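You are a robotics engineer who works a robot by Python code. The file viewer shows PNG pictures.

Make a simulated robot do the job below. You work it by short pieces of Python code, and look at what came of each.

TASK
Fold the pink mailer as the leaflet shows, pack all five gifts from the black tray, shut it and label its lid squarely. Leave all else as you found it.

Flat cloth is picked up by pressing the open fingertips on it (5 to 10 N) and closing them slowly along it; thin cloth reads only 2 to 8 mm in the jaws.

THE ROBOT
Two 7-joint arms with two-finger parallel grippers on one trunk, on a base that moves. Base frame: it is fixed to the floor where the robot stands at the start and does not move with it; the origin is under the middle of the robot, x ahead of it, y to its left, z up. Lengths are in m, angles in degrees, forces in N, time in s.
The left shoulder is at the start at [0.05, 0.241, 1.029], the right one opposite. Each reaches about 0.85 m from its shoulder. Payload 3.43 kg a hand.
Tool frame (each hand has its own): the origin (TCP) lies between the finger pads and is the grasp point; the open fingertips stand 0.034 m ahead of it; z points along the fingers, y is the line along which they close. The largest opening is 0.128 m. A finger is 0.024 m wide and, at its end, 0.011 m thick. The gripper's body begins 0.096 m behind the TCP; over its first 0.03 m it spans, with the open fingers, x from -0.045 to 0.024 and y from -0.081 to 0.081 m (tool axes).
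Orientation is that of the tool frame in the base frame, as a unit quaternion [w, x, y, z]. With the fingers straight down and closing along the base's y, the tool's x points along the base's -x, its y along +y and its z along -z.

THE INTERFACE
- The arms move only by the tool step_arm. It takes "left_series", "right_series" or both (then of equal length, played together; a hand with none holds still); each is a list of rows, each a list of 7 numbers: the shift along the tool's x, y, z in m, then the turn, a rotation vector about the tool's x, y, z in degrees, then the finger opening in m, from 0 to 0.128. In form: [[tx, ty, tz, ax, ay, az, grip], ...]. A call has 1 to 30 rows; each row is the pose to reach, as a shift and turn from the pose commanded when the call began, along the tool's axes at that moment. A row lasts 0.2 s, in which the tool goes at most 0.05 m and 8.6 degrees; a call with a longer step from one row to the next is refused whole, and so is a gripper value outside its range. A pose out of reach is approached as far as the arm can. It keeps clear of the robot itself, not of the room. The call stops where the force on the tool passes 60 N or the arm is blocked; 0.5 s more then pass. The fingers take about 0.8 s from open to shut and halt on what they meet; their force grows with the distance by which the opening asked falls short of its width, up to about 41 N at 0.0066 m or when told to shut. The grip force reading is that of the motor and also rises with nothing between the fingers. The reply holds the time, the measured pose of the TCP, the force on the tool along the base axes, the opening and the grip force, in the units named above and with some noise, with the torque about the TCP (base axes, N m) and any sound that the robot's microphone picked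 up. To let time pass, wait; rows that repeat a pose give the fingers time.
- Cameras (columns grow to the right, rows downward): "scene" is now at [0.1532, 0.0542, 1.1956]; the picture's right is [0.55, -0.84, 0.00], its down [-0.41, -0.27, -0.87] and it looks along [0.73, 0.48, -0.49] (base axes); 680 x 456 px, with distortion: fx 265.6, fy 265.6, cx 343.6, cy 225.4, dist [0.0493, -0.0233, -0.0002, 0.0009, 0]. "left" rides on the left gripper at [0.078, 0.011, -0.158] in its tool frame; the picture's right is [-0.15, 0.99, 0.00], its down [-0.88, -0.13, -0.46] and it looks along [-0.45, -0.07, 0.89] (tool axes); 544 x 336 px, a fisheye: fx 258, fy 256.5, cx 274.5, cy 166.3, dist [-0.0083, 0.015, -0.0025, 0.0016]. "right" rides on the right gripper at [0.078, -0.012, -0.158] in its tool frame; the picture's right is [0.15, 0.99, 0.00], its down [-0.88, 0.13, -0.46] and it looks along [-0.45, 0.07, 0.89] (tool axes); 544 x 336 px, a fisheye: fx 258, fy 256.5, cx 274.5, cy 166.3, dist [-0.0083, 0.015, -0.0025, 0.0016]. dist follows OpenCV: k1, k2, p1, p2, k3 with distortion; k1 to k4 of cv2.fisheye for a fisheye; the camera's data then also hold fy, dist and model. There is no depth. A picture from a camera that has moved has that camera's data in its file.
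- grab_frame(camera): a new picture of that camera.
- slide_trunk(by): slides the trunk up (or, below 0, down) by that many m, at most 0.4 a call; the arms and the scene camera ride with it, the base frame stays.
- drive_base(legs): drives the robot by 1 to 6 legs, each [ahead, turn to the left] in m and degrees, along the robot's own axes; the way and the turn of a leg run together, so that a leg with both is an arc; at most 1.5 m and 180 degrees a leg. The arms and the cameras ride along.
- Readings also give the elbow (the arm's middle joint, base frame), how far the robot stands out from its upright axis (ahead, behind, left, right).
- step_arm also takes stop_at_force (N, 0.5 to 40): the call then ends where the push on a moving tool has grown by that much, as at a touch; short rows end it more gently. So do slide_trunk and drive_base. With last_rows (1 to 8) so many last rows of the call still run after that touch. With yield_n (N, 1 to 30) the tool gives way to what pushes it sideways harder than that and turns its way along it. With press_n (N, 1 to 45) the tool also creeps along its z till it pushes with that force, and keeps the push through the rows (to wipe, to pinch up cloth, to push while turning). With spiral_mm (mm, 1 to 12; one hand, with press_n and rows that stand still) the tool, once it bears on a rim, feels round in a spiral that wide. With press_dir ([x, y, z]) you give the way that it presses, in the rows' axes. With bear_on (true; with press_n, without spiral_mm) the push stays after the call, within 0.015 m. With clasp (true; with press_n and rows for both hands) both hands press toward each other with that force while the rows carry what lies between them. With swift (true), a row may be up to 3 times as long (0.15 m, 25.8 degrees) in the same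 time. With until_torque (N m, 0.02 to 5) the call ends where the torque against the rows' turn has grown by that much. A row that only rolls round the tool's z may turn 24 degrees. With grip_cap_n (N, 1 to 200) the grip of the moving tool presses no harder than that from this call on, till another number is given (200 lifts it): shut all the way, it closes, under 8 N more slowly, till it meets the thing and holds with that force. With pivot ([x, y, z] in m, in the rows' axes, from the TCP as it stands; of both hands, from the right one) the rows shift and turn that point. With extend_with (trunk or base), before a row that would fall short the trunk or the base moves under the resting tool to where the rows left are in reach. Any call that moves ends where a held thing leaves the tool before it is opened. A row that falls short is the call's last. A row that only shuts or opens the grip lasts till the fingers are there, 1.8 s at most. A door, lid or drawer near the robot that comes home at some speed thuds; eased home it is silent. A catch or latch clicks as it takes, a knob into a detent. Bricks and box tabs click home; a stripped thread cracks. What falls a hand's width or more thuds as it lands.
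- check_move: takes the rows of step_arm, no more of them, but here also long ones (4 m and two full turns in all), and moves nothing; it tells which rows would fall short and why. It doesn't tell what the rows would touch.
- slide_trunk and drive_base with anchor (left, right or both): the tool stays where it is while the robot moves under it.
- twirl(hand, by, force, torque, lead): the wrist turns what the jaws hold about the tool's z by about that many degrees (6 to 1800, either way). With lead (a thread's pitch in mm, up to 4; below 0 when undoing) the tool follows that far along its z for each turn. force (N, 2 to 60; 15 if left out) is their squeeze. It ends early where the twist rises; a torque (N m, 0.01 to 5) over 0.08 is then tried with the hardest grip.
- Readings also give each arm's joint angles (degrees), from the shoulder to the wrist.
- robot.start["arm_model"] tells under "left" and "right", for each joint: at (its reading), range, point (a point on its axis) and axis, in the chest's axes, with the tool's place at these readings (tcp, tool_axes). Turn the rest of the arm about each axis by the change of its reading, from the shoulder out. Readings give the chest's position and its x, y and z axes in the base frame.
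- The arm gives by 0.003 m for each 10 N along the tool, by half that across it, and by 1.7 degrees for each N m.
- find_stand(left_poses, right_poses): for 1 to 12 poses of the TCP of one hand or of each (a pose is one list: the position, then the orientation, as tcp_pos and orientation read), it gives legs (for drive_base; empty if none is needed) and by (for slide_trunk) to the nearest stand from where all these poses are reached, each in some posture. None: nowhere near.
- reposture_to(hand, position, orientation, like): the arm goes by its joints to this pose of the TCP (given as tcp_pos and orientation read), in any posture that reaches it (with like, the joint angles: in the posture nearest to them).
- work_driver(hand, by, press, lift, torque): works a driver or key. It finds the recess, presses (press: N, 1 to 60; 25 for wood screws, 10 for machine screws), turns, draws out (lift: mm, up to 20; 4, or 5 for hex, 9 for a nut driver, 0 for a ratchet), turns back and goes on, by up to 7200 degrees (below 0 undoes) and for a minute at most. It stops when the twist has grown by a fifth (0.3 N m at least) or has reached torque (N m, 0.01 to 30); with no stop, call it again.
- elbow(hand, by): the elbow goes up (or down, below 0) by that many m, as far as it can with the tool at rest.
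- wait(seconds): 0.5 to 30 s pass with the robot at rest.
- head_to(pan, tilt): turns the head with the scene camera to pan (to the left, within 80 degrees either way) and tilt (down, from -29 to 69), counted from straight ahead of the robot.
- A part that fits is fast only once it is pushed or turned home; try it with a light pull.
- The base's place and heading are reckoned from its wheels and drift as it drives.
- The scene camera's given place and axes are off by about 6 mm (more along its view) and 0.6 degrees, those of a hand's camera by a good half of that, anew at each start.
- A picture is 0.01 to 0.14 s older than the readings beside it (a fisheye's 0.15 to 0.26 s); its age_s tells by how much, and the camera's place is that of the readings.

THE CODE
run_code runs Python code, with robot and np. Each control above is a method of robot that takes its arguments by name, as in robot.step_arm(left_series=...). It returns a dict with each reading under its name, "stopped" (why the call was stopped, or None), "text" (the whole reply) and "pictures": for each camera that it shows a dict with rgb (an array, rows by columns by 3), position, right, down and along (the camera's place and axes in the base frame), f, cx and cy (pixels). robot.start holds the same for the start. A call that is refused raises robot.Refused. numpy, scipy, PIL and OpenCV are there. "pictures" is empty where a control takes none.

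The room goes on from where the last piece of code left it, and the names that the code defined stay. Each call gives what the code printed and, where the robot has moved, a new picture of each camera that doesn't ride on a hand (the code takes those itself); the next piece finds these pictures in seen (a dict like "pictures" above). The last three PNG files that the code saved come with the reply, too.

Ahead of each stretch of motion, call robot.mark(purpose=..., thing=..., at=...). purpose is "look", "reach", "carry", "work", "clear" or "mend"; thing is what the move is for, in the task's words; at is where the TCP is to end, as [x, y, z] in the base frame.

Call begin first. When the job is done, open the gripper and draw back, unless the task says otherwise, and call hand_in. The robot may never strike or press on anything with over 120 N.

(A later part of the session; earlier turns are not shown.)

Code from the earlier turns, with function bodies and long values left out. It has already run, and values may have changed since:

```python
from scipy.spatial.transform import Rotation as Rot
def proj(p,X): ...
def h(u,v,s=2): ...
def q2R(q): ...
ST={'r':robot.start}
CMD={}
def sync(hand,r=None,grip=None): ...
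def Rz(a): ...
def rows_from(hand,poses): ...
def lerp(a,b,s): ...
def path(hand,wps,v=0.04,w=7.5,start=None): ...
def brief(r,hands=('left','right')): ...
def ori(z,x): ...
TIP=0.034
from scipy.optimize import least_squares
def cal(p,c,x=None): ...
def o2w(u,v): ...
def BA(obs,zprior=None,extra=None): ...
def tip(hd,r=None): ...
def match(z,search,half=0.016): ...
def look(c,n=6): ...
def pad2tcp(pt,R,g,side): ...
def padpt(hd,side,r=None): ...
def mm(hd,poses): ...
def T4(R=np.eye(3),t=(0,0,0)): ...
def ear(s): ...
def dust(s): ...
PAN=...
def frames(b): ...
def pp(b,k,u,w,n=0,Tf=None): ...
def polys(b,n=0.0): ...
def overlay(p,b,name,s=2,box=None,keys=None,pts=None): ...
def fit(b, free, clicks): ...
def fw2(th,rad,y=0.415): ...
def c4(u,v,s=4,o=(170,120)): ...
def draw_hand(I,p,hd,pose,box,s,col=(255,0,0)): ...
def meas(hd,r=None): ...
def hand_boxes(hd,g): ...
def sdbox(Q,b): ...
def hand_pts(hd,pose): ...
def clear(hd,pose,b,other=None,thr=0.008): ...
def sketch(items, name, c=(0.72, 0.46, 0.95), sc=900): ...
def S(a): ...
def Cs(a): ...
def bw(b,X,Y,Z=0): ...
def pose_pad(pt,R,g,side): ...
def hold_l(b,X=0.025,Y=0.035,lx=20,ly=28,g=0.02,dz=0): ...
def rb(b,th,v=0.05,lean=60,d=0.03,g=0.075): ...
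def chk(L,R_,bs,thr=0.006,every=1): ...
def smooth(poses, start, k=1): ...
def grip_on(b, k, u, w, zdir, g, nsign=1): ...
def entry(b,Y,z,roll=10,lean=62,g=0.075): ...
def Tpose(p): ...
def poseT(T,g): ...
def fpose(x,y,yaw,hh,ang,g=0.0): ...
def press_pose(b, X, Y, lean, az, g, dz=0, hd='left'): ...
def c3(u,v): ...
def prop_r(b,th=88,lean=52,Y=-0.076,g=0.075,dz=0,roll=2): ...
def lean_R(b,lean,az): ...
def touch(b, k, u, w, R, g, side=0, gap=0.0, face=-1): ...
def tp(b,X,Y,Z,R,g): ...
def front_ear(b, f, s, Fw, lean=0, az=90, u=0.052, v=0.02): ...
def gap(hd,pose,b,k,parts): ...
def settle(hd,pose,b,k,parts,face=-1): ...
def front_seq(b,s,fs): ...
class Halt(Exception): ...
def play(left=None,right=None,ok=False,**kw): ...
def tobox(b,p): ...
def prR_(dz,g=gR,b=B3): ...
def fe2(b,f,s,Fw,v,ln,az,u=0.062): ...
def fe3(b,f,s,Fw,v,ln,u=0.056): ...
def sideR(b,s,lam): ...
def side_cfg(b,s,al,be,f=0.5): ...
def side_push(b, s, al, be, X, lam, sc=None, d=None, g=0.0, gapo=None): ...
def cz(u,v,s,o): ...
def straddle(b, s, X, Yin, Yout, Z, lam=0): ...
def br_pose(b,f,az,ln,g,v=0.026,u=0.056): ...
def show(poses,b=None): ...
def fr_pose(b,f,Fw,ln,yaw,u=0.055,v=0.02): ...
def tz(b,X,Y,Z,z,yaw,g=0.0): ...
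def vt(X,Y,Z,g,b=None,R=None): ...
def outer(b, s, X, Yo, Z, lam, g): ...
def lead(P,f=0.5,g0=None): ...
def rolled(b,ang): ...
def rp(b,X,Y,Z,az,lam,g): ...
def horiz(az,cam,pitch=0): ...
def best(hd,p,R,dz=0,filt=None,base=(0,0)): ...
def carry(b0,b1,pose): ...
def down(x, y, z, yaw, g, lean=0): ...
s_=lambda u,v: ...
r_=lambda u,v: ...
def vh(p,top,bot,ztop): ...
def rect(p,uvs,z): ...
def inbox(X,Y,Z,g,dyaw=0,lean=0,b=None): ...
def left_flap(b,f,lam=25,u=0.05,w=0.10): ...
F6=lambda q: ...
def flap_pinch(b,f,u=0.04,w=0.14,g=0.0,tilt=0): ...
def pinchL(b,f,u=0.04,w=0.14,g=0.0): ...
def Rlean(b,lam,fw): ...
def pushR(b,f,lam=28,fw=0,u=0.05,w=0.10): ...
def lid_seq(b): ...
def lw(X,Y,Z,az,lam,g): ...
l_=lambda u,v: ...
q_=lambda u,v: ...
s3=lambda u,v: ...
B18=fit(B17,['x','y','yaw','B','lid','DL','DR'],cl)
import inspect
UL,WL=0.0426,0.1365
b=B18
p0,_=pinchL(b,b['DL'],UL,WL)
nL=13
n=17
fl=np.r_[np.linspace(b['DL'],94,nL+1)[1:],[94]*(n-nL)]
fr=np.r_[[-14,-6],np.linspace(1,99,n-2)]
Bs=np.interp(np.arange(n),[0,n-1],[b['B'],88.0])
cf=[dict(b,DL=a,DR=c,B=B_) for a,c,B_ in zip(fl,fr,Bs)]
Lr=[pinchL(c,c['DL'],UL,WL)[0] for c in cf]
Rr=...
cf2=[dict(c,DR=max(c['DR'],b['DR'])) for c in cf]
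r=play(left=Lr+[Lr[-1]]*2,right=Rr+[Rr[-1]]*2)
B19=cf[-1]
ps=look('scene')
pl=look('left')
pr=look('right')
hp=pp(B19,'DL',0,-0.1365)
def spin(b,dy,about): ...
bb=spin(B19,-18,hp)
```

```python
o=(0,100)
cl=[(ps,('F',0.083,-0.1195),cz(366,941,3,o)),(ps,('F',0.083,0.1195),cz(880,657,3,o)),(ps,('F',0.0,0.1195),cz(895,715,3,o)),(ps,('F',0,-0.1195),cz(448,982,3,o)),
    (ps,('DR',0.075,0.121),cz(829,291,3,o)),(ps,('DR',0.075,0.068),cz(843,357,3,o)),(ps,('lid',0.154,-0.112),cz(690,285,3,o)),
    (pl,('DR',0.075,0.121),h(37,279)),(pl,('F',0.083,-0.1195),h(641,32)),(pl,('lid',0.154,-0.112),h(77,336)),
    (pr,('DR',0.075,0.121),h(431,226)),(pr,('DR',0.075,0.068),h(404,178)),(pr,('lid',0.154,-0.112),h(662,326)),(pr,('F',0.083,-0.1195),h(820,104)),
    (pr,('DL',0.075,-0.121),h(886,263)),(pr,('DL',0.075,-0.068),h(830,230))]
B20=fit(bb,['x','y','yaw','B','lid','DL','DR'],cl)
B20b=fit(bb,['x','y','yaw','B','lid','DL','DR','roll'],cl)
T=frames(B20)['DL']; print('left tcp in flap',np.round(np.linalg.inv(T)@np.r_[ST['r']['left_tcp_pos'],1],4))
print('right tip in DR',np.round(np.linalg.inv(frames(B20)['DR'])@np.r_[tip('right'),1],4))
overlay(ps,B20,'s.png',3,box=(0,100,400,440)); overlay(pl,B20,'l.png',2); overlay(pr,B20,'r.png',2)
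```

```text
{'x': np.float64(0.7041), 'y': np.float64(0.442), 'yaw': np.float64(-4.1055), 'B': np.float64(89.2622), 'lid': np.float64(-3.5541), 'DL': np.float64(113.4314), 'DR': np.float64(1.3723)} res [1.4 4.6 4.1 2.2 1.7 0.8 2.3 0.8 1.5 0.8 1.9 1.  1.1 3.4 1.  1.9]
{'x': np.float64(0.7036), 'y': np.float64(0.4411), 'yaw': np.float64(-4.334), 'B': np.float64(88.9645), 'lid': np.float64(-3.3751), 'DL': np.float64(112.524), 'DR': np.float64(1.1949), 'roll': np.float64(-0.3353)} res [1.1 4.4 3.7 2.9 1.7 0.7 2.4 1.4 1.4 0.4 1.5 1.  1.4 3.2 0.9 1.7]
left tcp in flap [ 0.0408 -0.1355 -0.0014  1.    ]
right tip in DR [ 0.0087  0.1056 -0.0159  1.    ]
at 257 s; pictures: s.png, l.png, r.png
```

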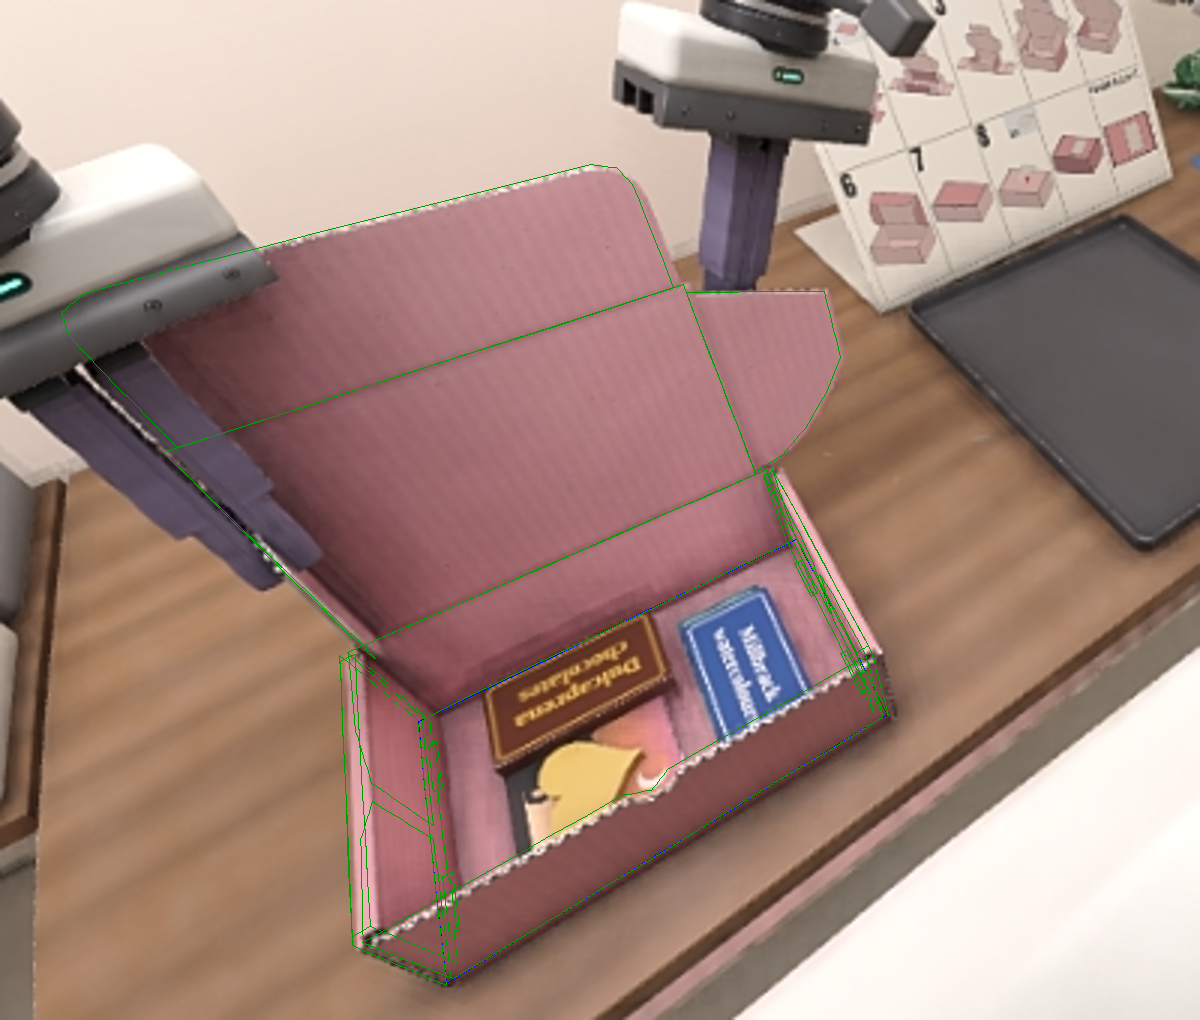

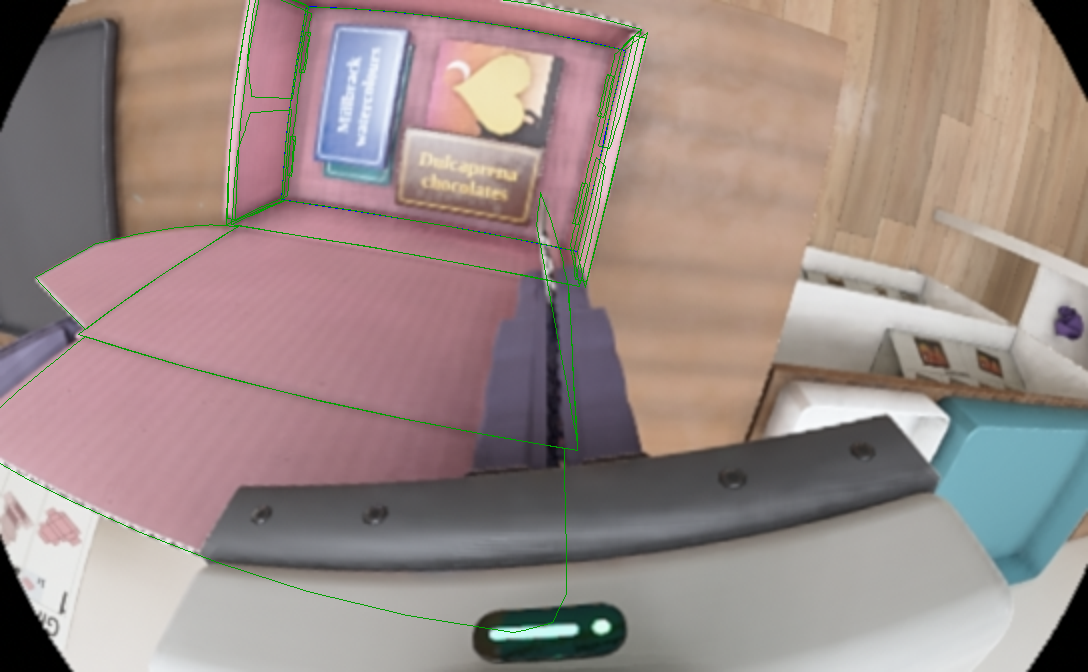

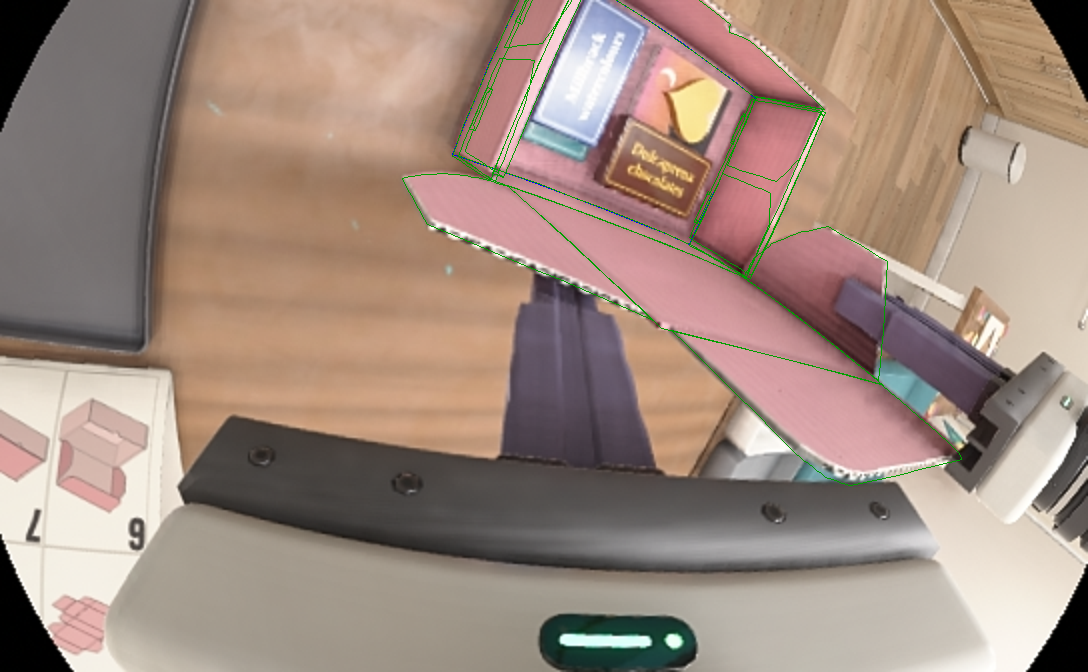

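```python
def pinchR(b,f,u=0.05,w=0.13,g=0.0,a=0):
    bb=dict(b,DR=f); T=frames(bb)['DR']
    z=-T[:3,1]*Cs(a)-T[:3,0]*S(a); x=T[:3,0]*Cs(a)-T[:3,1]*S(a)
    return (pp(bb,'DR',u,w),ori(z,x),g),bb
for (x,y,yaw) in ((0.704,0.441,-4),(0.74,0.42,12),(0.75,0.44,5),(0.76,0.44,12),(0.77,0.44,0),(0.78,0.44,8)):
    b=dict(B20,x=x,y=y,yaw=yaw,B=89)
    cfs=[dict(b,DL=94,DR=f,lid=-3) for f in (0,45,94)]+[dict(b,DL=94,DR=94,lid=180-89-el) for el in (75,60,50,42)]
    print((x,y,yaw),'L',mm('left',[pinchL(c,94,UL,WL)[0] for c in cfs[2:]]),'R',mm('right',[pinchR(c,c['DR'],0.052,0.134)[0] for c in cfs]))
```

```text
(0.704, 0.441, -4) L [27, 32, 13, 3, -1] R [28, 29, 30, 27, 10, 2, 0]
(0.74, 0.42, 12) L [28, 37, 21, 14, 11] R [22, 25, 25, 39, 18, 8, 3]
(0.75, 0.44, 5) L [26, 35, 20, 12, 7] R [23, 25, 26, 37, 20, 10, 5]
(0.76, 0.44, 12) L [27, 36, 22, 15, 11] R [19, 25, 27, 39, 24, 14, 8]
(0.77, 0.44, 0) L [27, 35, 25, 15, 10] R [22, 25, 26, 35, 23, 14, 9]
(0.78, 0.44, 8) L [26, 35, 26, 17, 13] R [8, 24, 26, 38, 27, 17, 11]
at 257 s; pictures: none, as the robot has not moved
```

```python
def tuckR(b,lean=25): return Rz(b['yaw'])@ori([S(lean),0,-Cs(lean)],[0,1,0])
def nearpad(b,X,Y,Z,lean,g):
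    R=tuckR(b,lean); sy=np.sign((Rz(-b['yaw'])@R[:,1])[0])   # +y_tool towards +X ?
    return (bw(b,X,Y,Z)-R@np.array([0,-sy*g/2,TIP]),R,g)
for (x,y,yaw) in ((0.78,0.43,10),(0.80,0.43,10),(0.80,0.41,10),(0.80,0.43,0),(0.80,0.43,18)):
    b=dict(B20,x=x,y=y,yaw=yaw,B=89)
    cfs=[dict(b,DL=94,DR=94,lid=180-89-el) for el in (75,60,50,44)]
    print((x,y,yaw),'L',mm('left',[pinchL(c,94,UL,WL)[0] for c in cfs]),'R',mm('right',[pinchR(c,94,0.066,0.136,a=8)[0] for c in cfs]),
      'tuck',mm('left',[nearpad(b,-0.08,0.02,0.24,25,0.07),nearpad(b,-0.063,0.02,0.136,25,0.07),nearpad(b,-0.088,0.02,0.055,25,0.07)]),
      'strip',mm('right',[tp(b,0,-0.13,0.083,Rlean(b,25,10),0)]))
    G=bw(b,-0.046,0,0.104)
    print('   label',[ (cam,best('right',G,horiz(yaw-25,cam,10))) for cam in (1,-1)])
b=dict(B20,x=0.80,y=0.43,yaw=10,B=89,lid=47)
p=pinchR(b,94,0.066,0.136,a=8)[0]; print(best('right',p[0],p[1],0,lambda q:q[1]<90 and q[5]<0))
print([j['range'] for j in robot.start['arm_model']['right']['joints']] if 'joints' in robot.start['arm_model']['right'] else robot.start['arm_model']['right'].keys())
```

```text
(0.78, 0.43, 10) L [37, 27, 19, 16] R [37, 18, 10, 8] tuck [32, 31, 31] strip [50]
   label [(1, (23, array([ 15.,   1., -64., 104., 116.,  88., -20.]))), (-1, (23, array([ 15.,   1., -64., 104., -64., -88., -20.])))]
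(0.8, 0.43, 10) L [37, 31, 23, 19] R [41, 22, 14, 11] tuck [31, 31, 31] strip [49]
   label [(1, (23, array([ 17.,   0., -63., 101., 118.,  86., -20.]))), (-1, (23, array([ 17.,   0., -63., 101., -62., -86., -20.])))]
(0.8, 0.41, 10) L [37, 34, 25, 22] R [39, 21, 13, 10] tuck [28, 29, 28] strip [49]
   label [(1, (26, array([ 17.,   4., -62., 105., 120.,  86., -20.]))), (-1, (26, array([ 17.,   4., -62., 105., -60., -86., -20.])))]
(0.8, 0.43, 0) L [36, 32, 22, 18] R [38, 20, 13, 11] tuck [36, 37, 36] strip [49]
   label [(1, (14, array([ 19.,  -8., -62.,  91., 113.,  94., -16.]))), (-1, (14, array([ 19.,  -8., -62.,  91., -67., -94., -16.])))]
(0.8, 0.43, 18) L [35, 31, 25, 22] R [40, 25, 17, 14] tuck [27, 27, 27] strip [45]
   label [(1, (30, array([ 23.,  10., -69., 108., 128.,  85., -17.]))), (-1, (30, array([ 23.,  10., -69., 108., -52., -85., -17.])))]
(12, array([  5.,  -8., -15., 132.,  -9., -84.,   3.]))
dict_keys(['at', 'range', 'point', 'axis', 'slides', 'tcp', 'tool_axes'])
at 257 s; pictures: none, as the robot has not moved
```

```python
b=B20
UR,WR,AR=0.066,0.136,8
P,_=pinchR(b,b['DR'],UR,WR,0.032,AR)
P3=(P[0]-P[1][:,2]*0.040,P[1],0.032)
c=tuple(CMD['right']); Tdr=frames(b)['DR']
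def via(s,u,w,n,g):
    R=lerp(c,P3,s)[1]; return (pp(b,'DR',u,w,n)-TIP*R[:,2],R,g)
wps=[via(0.25,0.025,0.120,-0.030,0.010),via(0.6,0.047,0.142,-0.030,0.026),via(0.85,0.062,0.150,-0.012,0.032),P3]
Rr=smooth(path('right',wps,0.03,8.2),c,1)
chk(None,Rr,b,0.007)
print(mm('right',Rr[::2]))
```

```text
0 L {} R {'f+1/DR': 3.9, 'f+2/DR': 4.6}
4 L {} R {'f+1/DR': 5.8}
5 L {} R {'f+1/DR': 5.4}
12 rows; every row is in reach
[32, 30, 27, 25, 25, 26]
at 257 s; pictures: scene
```

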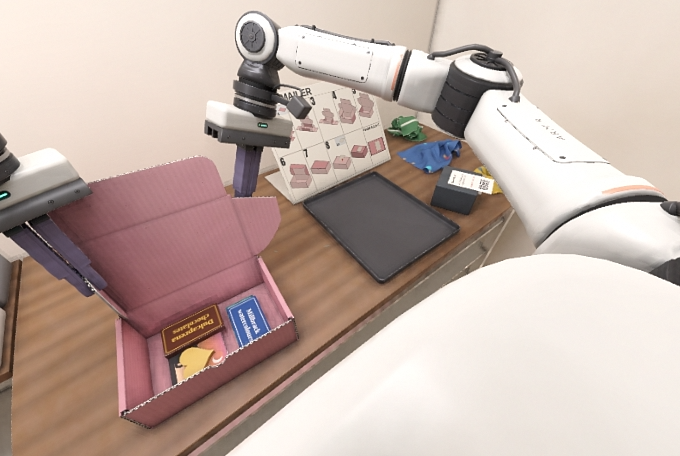

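```python
robot.mark(purpose='mend',thing='right dust flap of the pink mailer',at=[float(v) for v in P[0]])
r=play(right=Rr+[Rr[-1]]*2); brief(r,('left',))
ps=look('scene'); pl=look('left'); pr=look('right')
overlay(ps,B20,'s.png',3,box=(0,100,400,440)); overlay(pl,B20,'l.png',2); overlay(pr,B20,'r.png',2)
```

```text
right pos [0.7818 0.2519 1.1121] F [0.6, 0.5, 0.2] T [0.0, -0.02, -0.01] w 0.031 ff 0.1 err [-0.7 -0.4  2.4] 0.2
  > left_mean force: [0.44, 0.39, -0.03]
  > right_mean force: [-0.3, -0.3, -0.21]
  > right joints allow a turn about the tool's z of: [220.0, -130.0]
  > stops so far: 1, the hardest at 63 N
  left pos [0.7636 0.5352 1.0724] F [-0.1, 1.0, -0.1] T [0.41, -0.06, -0.08] w 0.002 ff 22.2 err [ 0.6 -0.9 -0.3] 0.5
  > left_mean force: [0.44, 0.39, -0.03]
  > right_mean force: [-0.3, -0.3, -0.21]
  > right joints allow a turn about the tool's z of: [220.0, -130.0]
  > stops so far: 1, the hardest at 63 N
at 260 s; pictures: scene, s.png, l.png, r.png
```

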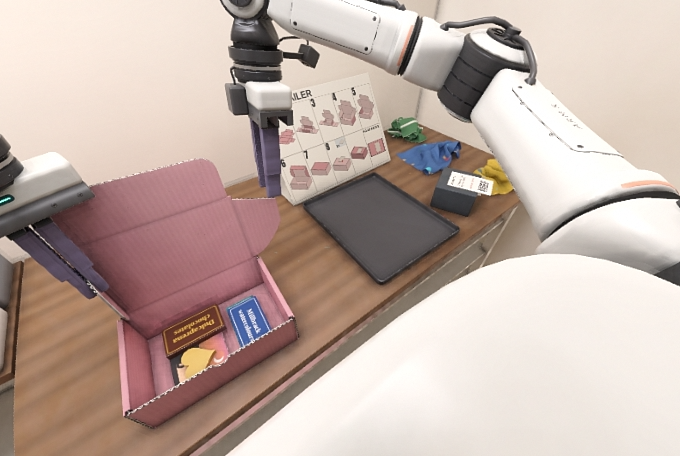

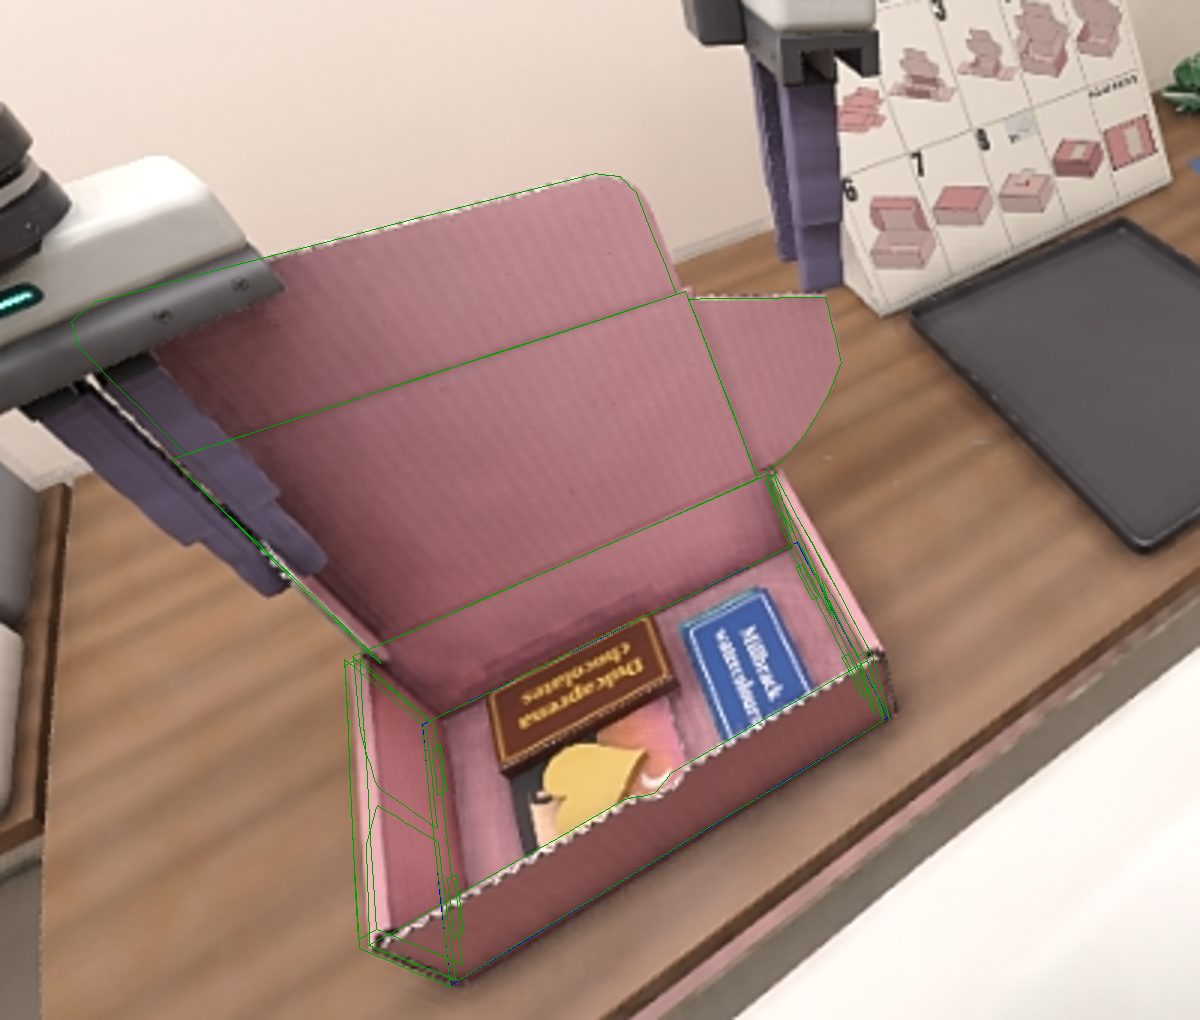

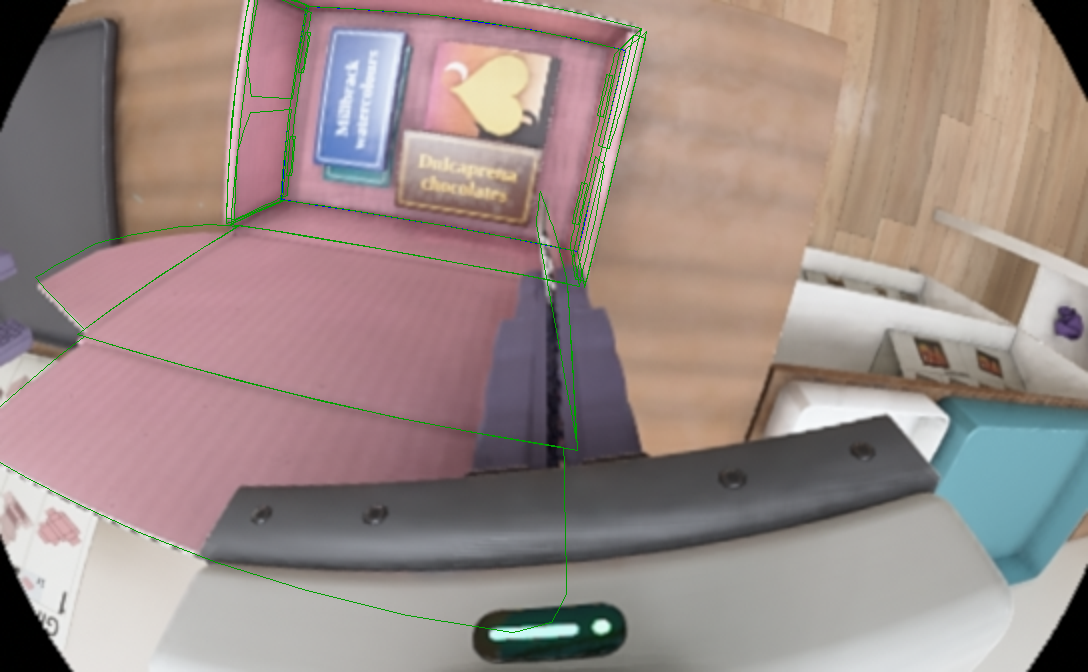

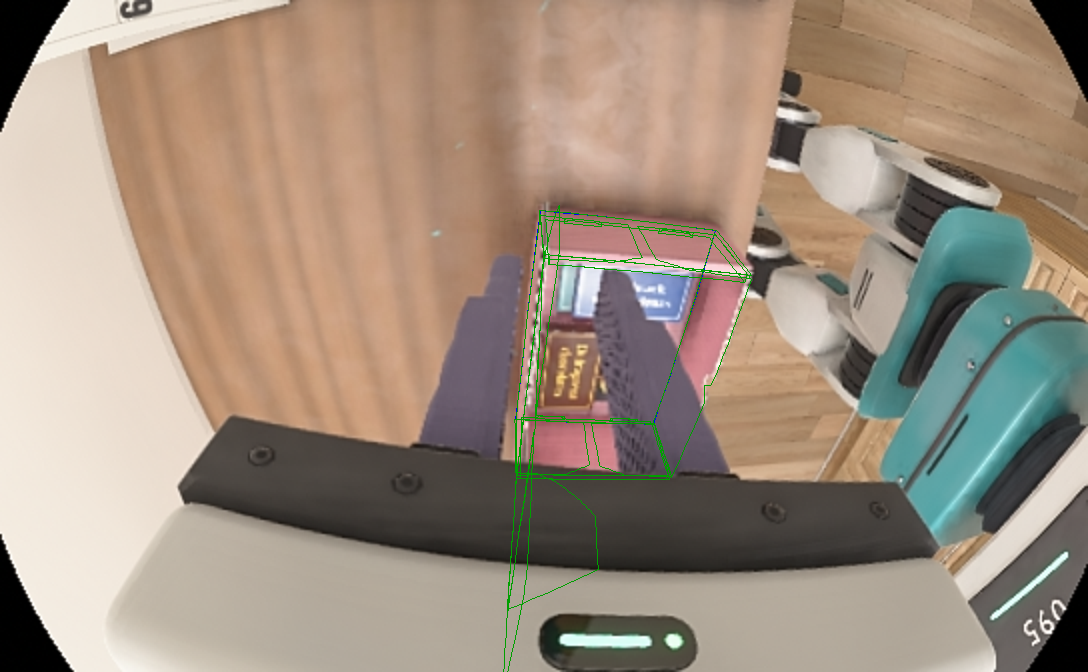

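```python
overlay(pr,None,'r0.png',6,box=(235,85,335,235),pts=np.array([pp(B20,'DR',0.075,0.121),pp(B20,'DR',0.075,0.068),pp(B20,'DR',0,0.149),pp(B20,'DR',0.0375,0.135),padpt('right',1),padpt('right',-1)]))
overlay(pl,None,'l0.png',6,box=(0,90,140,190),pts=np.array([pp(B20,'DR',0.075,0.121),pp(B20,'DR',0.075,0.068),pp(B20,'DR',0,0.149),pp(B20,'lid',0.154,-0.112),padpt('right',1),padpt('right',-1)]))
print(ST['r']['chest position'])
```

```text
[0.2588, 0.4392, 1.2133]
at 260 s; pictures: r0.png, l0.png
```

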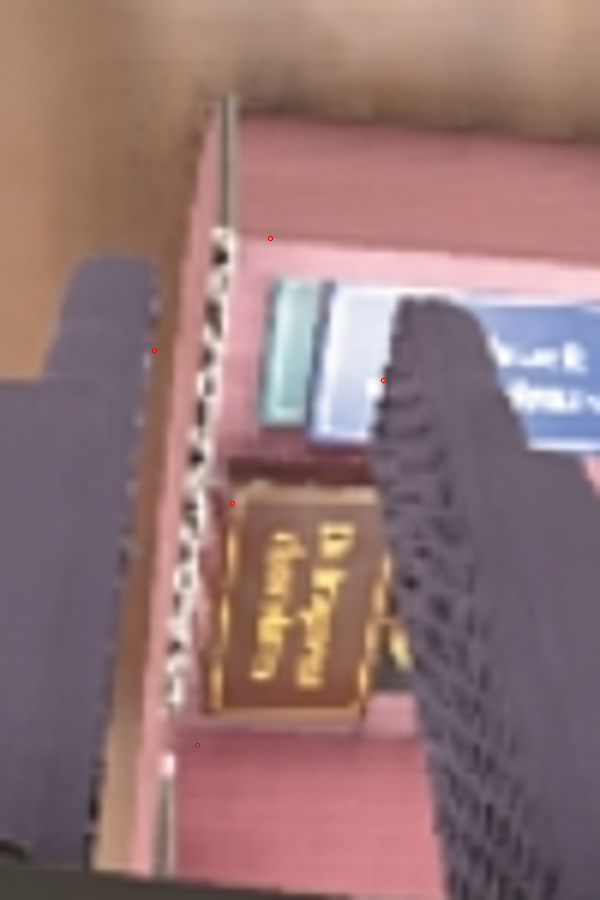

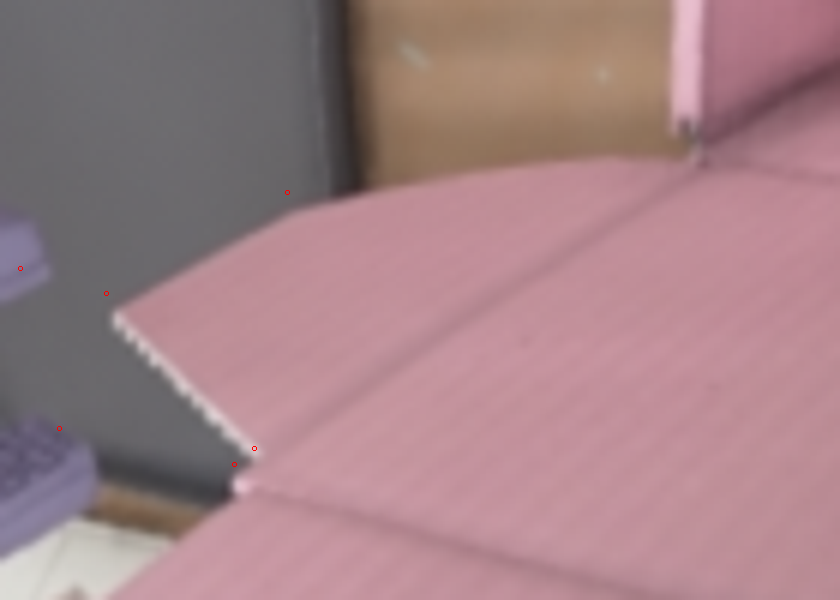

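```python
o1=(235,85); o2=(0,90)
cl=[(pr,('DR',0.075,0.121),cz(225,232,6,o1)),(pr,('DR',0.0375,0.135),cz(196,500,6,o1)),(pr,('lid',0.154,-0.112),cz(166,765,6,o1)),
    (pl,('DR',0.075,0.121),cz(116,317,6,o2)),(pl,('lid',0.154,-0.112),cz(238,484,6,o2)),(pl,('lid',0,-0.112),cz(698,163,6,o2)),(pl,('F',0.083,-0.1195),h(639,33)),
    (pr,('F',0.083,0.1195),h(751,274))]
B21=fit(B20,['x','y','yaw','lid','DR'],cl)
for q in (('DR',0.075,0.121),('DR',0.0375,0.135)):
    print(np.round(proj(pr,pp(B21,*q))[0],1))
print(cz(225,232,6,o1),cz(196,500,6,o1))
sync('right',ST['r'])
P,_=pinchR(B21,B21['DR'],UR,WR,0.032,AR)
print('shift in tool',np.round(CMD['right'][1].T@(P[0]-CMD['right'][0])*1000,1),np.round(Rot.from_matrix(CMD['right'][1].T@P[1]).as_rotvec(degrees=True),1))
```

```text
{'x': np.float64(0.7079), 'y': np.float64(0.4406), 'yaw': np.float64(-3.6647), 'lid': np.float64(-3.377), 'DR': np.float64(0.2893)} res [0.4 0.3 0.5 1.6 0.9 3.3 0.8 2.5]
[272.5 123.2]
[267.5 167.7]
(272.0833333333333, 123.25) (267.25, 167.91666666666669)
shift in tool [ 0.1 -7.  41.9] [ 0.1  0.  -1.5]
at 260 s; pictures: none, as the robot has not moved
```

```python
z=P[1][:,2]
Rr=[(P[0]-z*0.030,P[1],0.030),(P[0]-z*0.012,P[1],0.020),(P[0],P[1],0.010),(P[0],P[1],0.010),(P[0],P[1],0.0),(P[0],P[1],0.0),(P[0],P[1],0.0)]
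robot.mark(purpose='reach',thing='right dust flap of the pink mailer',at=[float(v) for v in P[0]])
r=play(right=Rr,grip_cap_n=36); brief(r,('left',))
ps=look('scene'); pl=look('left'); pr=look('right')
overlay(ps,B21,'s.png',3,box=(0,100,400,440)); overlay(pl,B21,'l.png',2); overlay(pr,B21,'r.png',2)
```

```text
right pos [0.7864 0.2575 1.0686] F [-0.1, 1.1, -0.3] T [-0.04, -0.21, 0.03] w 0.0017 ff 40.8 err [ 0.3  0.3 -1.6] 0.5
  > left_mean force: [0.45, 0.41, -0.31]
  > right_mean force: [-0.06, 0.2, -0.05]
  > right joints allow a turn about the tool's z of: [220.0, -130.0]
  > stops so far: 1, the hardest at 63 N
  left pos [0.7623 0.536  1.0734] F [-0.4, 0.3, -0.7] T [0.48, 0.18, -0.09] w 0.0023 ff 22.3 err [-0.7 -0.1  0.7] 0.3
  > left_mean force: [0.45, 0.41, -0.31]
  > right_mean force: [-0.06, 0.2, -0.05]
  > right joints allow a turn about the tool's z of: [220.0, -130.0]
  > stops so far: 1, the hardest at 63 N
at 262 s; pictures: scene, s.png, l.png, r.png
```

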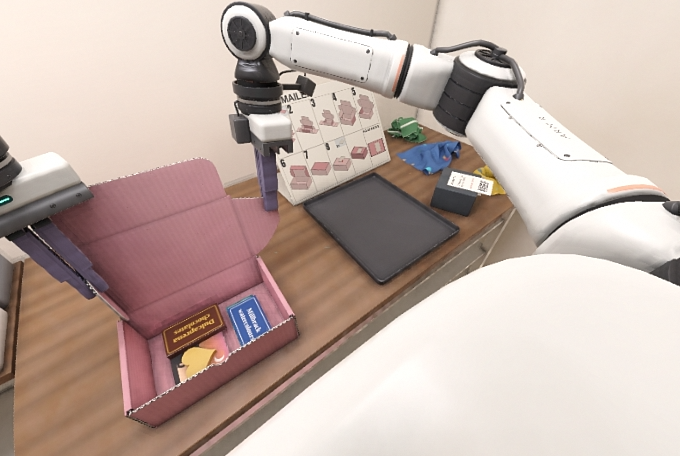

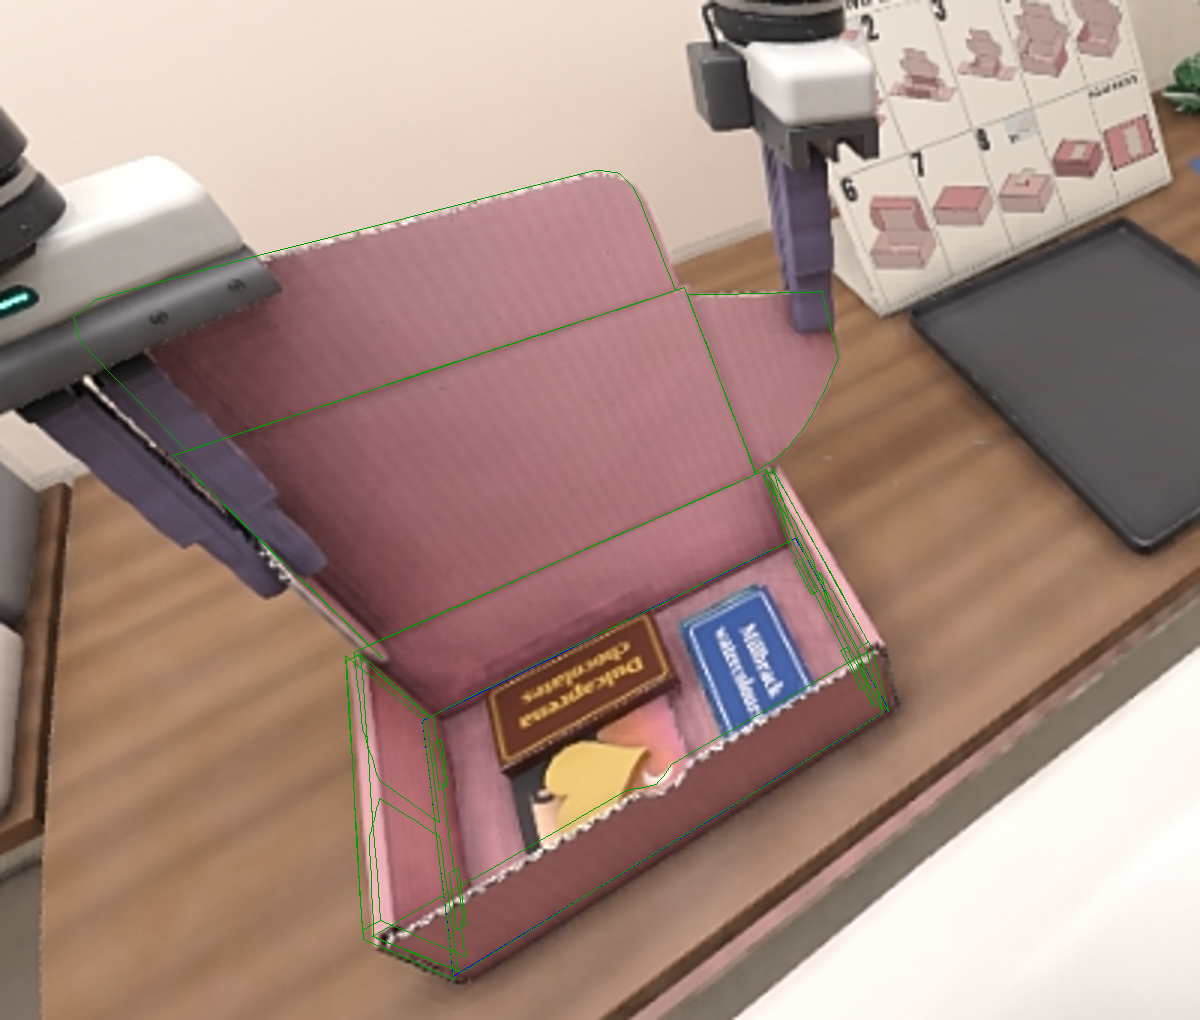

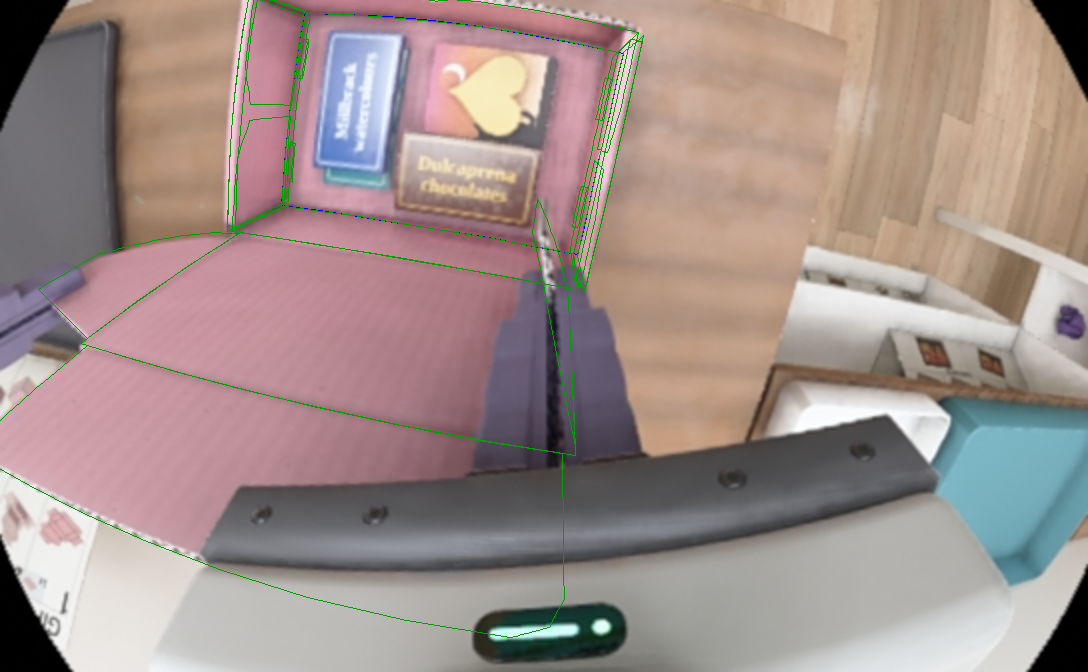

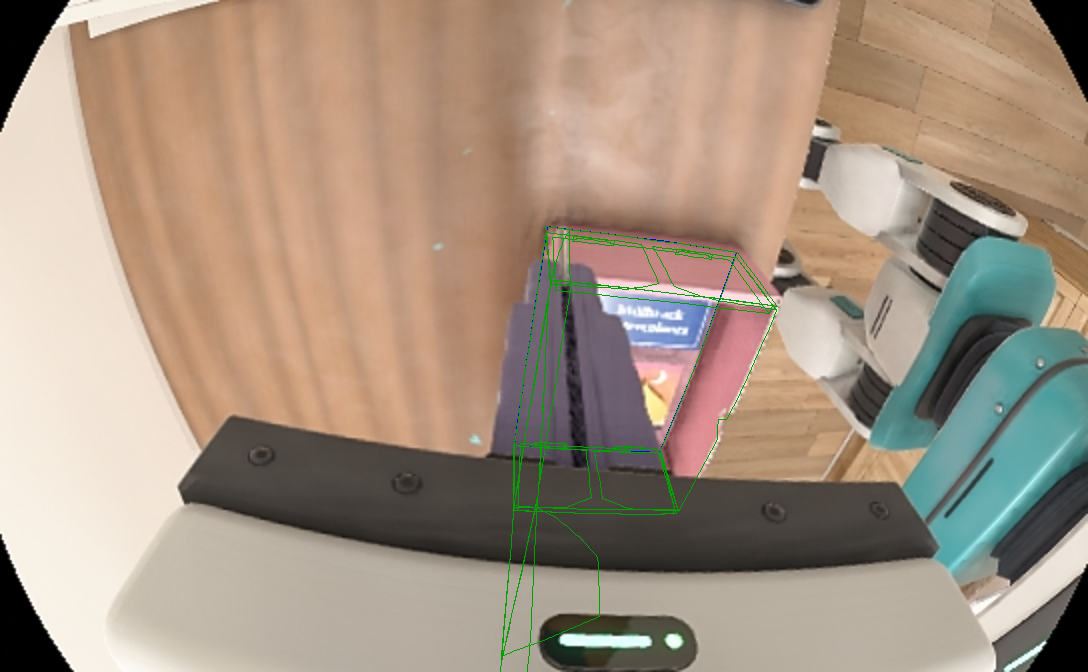

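```python
r=ST['r']
def inflap(hd,b,k,pose=None):
    pose=pose or (np.array(r[hd+'_tcp_pos']),q2R(r[hd+'_orientation']))
    T=frames(b)[k]; return T[:3,:3].T@(pose[0]-T[:3,3]),T[:3,:3].T@pose[1]
for hd,k in (('left','DL'),('right','DR')):
    p,R=inflap(hd,B21,k); p2,R2=inflap(hd,B21,k,CMD[hd])
    print(hd,np.round(p,4),np.round(p2,4)); print(np.round(R,3))
def both(b,offR=(0,0)):
    return pinchL(b,b['DL'],UL,WL)[0],pinchR(b,b['DR'],UR+offR[0],WR+offR[1],0.0,AR)[0]
def resid(x):
    c=dict(B21,x=x[0],y=x[1],yaw=x[2],lid=x[3],DL=x[4],DR=x[5]); L_,R_=both(c,(0,x[6])); out=[]
    for hd,q in (('left',L_),('right',R_)):
        out+=list((q[0]-np.array(r[hd+'_tcp_pos']))*1000)+list(2*Rot.from_matrix(q[1]@q2R(r[hd+'_orientation']).T).as_rotvec(degrees=True))
    return np.array(out)
s=least_squares(resid,[B21['x'],B21['y'],B21['yaw'],B21['lid'],B21['DL'],B21['DR'],0],x_scale=[.001,.001,1,1,1,1,.001])
print(np.round(s.x,4),np.round(s.fun,1))
```

```text
left [ 0.0439 -0.1362 -0.0045] [ 0.0431 -0.1356 -0.0043]
[[ 0.998 -0.067 -0.017]
 [ 0.018  0.019  1.   ]
 [-0.066 -0.998  0.02 ]]
right [ 0.0657  0.1345 -0.0004] [ 0.066  0.136 -0.   ]
[[ 0.99   0.001 -0.138]
 [-0.138 -0.009 -0.99 ]
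 [-0.002  1.    -0.009]]
[  0.7092   0.4403  -3.0879  -2.4848 108.9963   0.8175  -0.0017] [-0.1 -0.3 -0.4  1.4  0.8 -0.2  0.1  0.3 -0.   0.  -0.8 -0. ]
at 262 s; pictures: none, as the robot has not moved
```

```python
x=s.x; B22=dict(B21,x=x[0],y=x[1],yaw=x[2],lid=x[3],DL=x[4],DR=x[5]); offR=(0,x[6]); print(B22['B'])
def mix(a,b,s): return {k:(a[k]*(1-s)+b[k]*s) for k in a}
def ease(n,k=0.5):
    t=np.linspace(0,1,n+1)[1:]; return (1-k)*t+k*(t*t*(3-2*t))
def blend(hd,poses,first):
    # carry the present offset between command and model and fade it out
    dp=CMD[hd][0]-first[0]; dR=Rot.from_matrix(CMD[hd][1]@first[1].T).as_rotvec(); n=len(poses)
    return [(p[0]+dp*max(0,1-(i+1)/3),Rot.from_rotvec(dR*max(0,1-(i+1)/3)).as_matrix()@p[1],p[2]) for i,p in enumerate(poses)]
B23=dict(B22,x=0.795,y=0.427,yaw=14,DL=94,DR=94,lid=180-B22['B']-80)
cf=[mix(B22,B23,s_) for s_ in ease(13,0.4)]
Lr=blend('left',[both(c,offR)[0] for c in cf],both(B22,offR)[0]); Rr=blend('right',[both(c,offR)[1] for c in cf],both(B22,offR)[1])
cf2=[dict(B23,lid=180-B23['B']-el) for el in np.linspace(80,45,7)[1:]]
L2=[both(c,offR)[0] for c in cf2]; R2=[both(c,offR)[1] for c in cf2]
for i,(c,l,q) in enumerate(zip(cf+cf2,Lr+L2,Rr+R2)):
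    a={k:v for k,v in clear('left',l,c,q,0.008).items() if '/DL' not in k}; e={k:v for k,v in clear('right',q,c,None,0.008).items() if '/DR' not in k}
    if a or e: print(i,a,e)
print(robot.check_move(left_series=rows_from('left',Lr+L2),right_series=rows_from('right',Rr+R2))['text'])
print(mm('left',(Lr+L2)[::2]),mm('right',(Rr+R2)[::2]))
```

```text
89.26216488398613
0 {'body/T': 1.0, 'block/T': 6.7} {}
1 {'body/T': 0.8, 'block/T': 6.6} {}
2 {'body/T': 0.5, 'block/T': 6.5} {}
3 {'body/T': 1.0, 'block/T': 6.5} {}
4 {'body/T': 2.2, 'block/T': 6.5} {}
5 {'body/T': 3.7, 'block/T': 6.5} {}
6 {'body/T': 5.3, 'block/T': 6.5} {}
7 {'body/T': 6.9, 'block/T': 6.5} {}
8 {'block/T': 6.5} {}
9 {'block/T': 6.5} {}
10 {'block/T': 6.5} {}
11 {'block/T': 6.5} {}
12 {'block/T': 6.5} {}
13 {'block/T': 6.5} {}
14 {'block/T': 6.5} {}
15 {'block/T': 6.5} {}
16 {'block/T': 6.5} {}
17 {'block/T': 6.5} {}
18 {'block/T': 6.5} {}
every row is in reach
[29, 30, 32, 33, 35, 35, 35, 37, 28, 21] [32, 34, 35, 36, 38, 40, 41, 33, 20, 12]
at 262 s; pictures: scene
```

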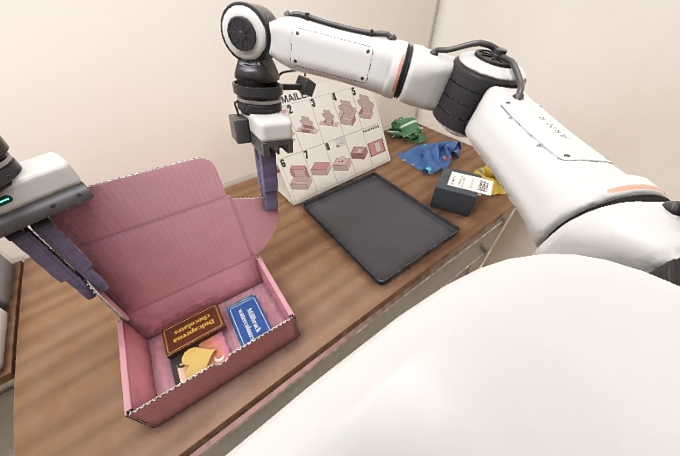

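```python
robot.mark(purpose='work',thing='dust flaps of the pink mailer',at=[float(v) for v in Rr[-1][0]])
r=play(left=Lr+[Lr[-1]]*2,right=Rr+[Rr[-1]]*2,grip_cap_n=36)
ps=look('scene'); pl=look('left'); pr=look('right')
overlay(ps,B23,'s.png',3,box=(0,70,400,410)); overlay(pl,B23,'l.png',2); overlay(pr,B23,'r.png',2)
```

```text
left pos [0.7834 0.5358 1.0628] F [-1.9, 1.8, -1.3] T [0.17, -0.04, 0.05] w 0.0014 ff 40.5 err [ 0.4 -0.6  1.3] 0.3
  right pos [0.8114 0.3206 1.057 ] F [-1.2, -1.5, 5.9] T [-0.07, 0.19, 0.07] w 0.0017 ff 41.4 err [-2.  -0.3  1.7] 0.3
  > left_mean force: [0.08, 1.41, -1.06]
  > right_mean force: [-2.13, -1.57, 5.0]
  > left joints allow a turn about the tool's z of: [250.0, -90.0]
  > right joints allow a turn about the tool's z of: [120.0, -220.0]
  > stops so far: 1, the hardest at 63 N
at 265 s; pictures: scene, s.png, l.png, r.png
```

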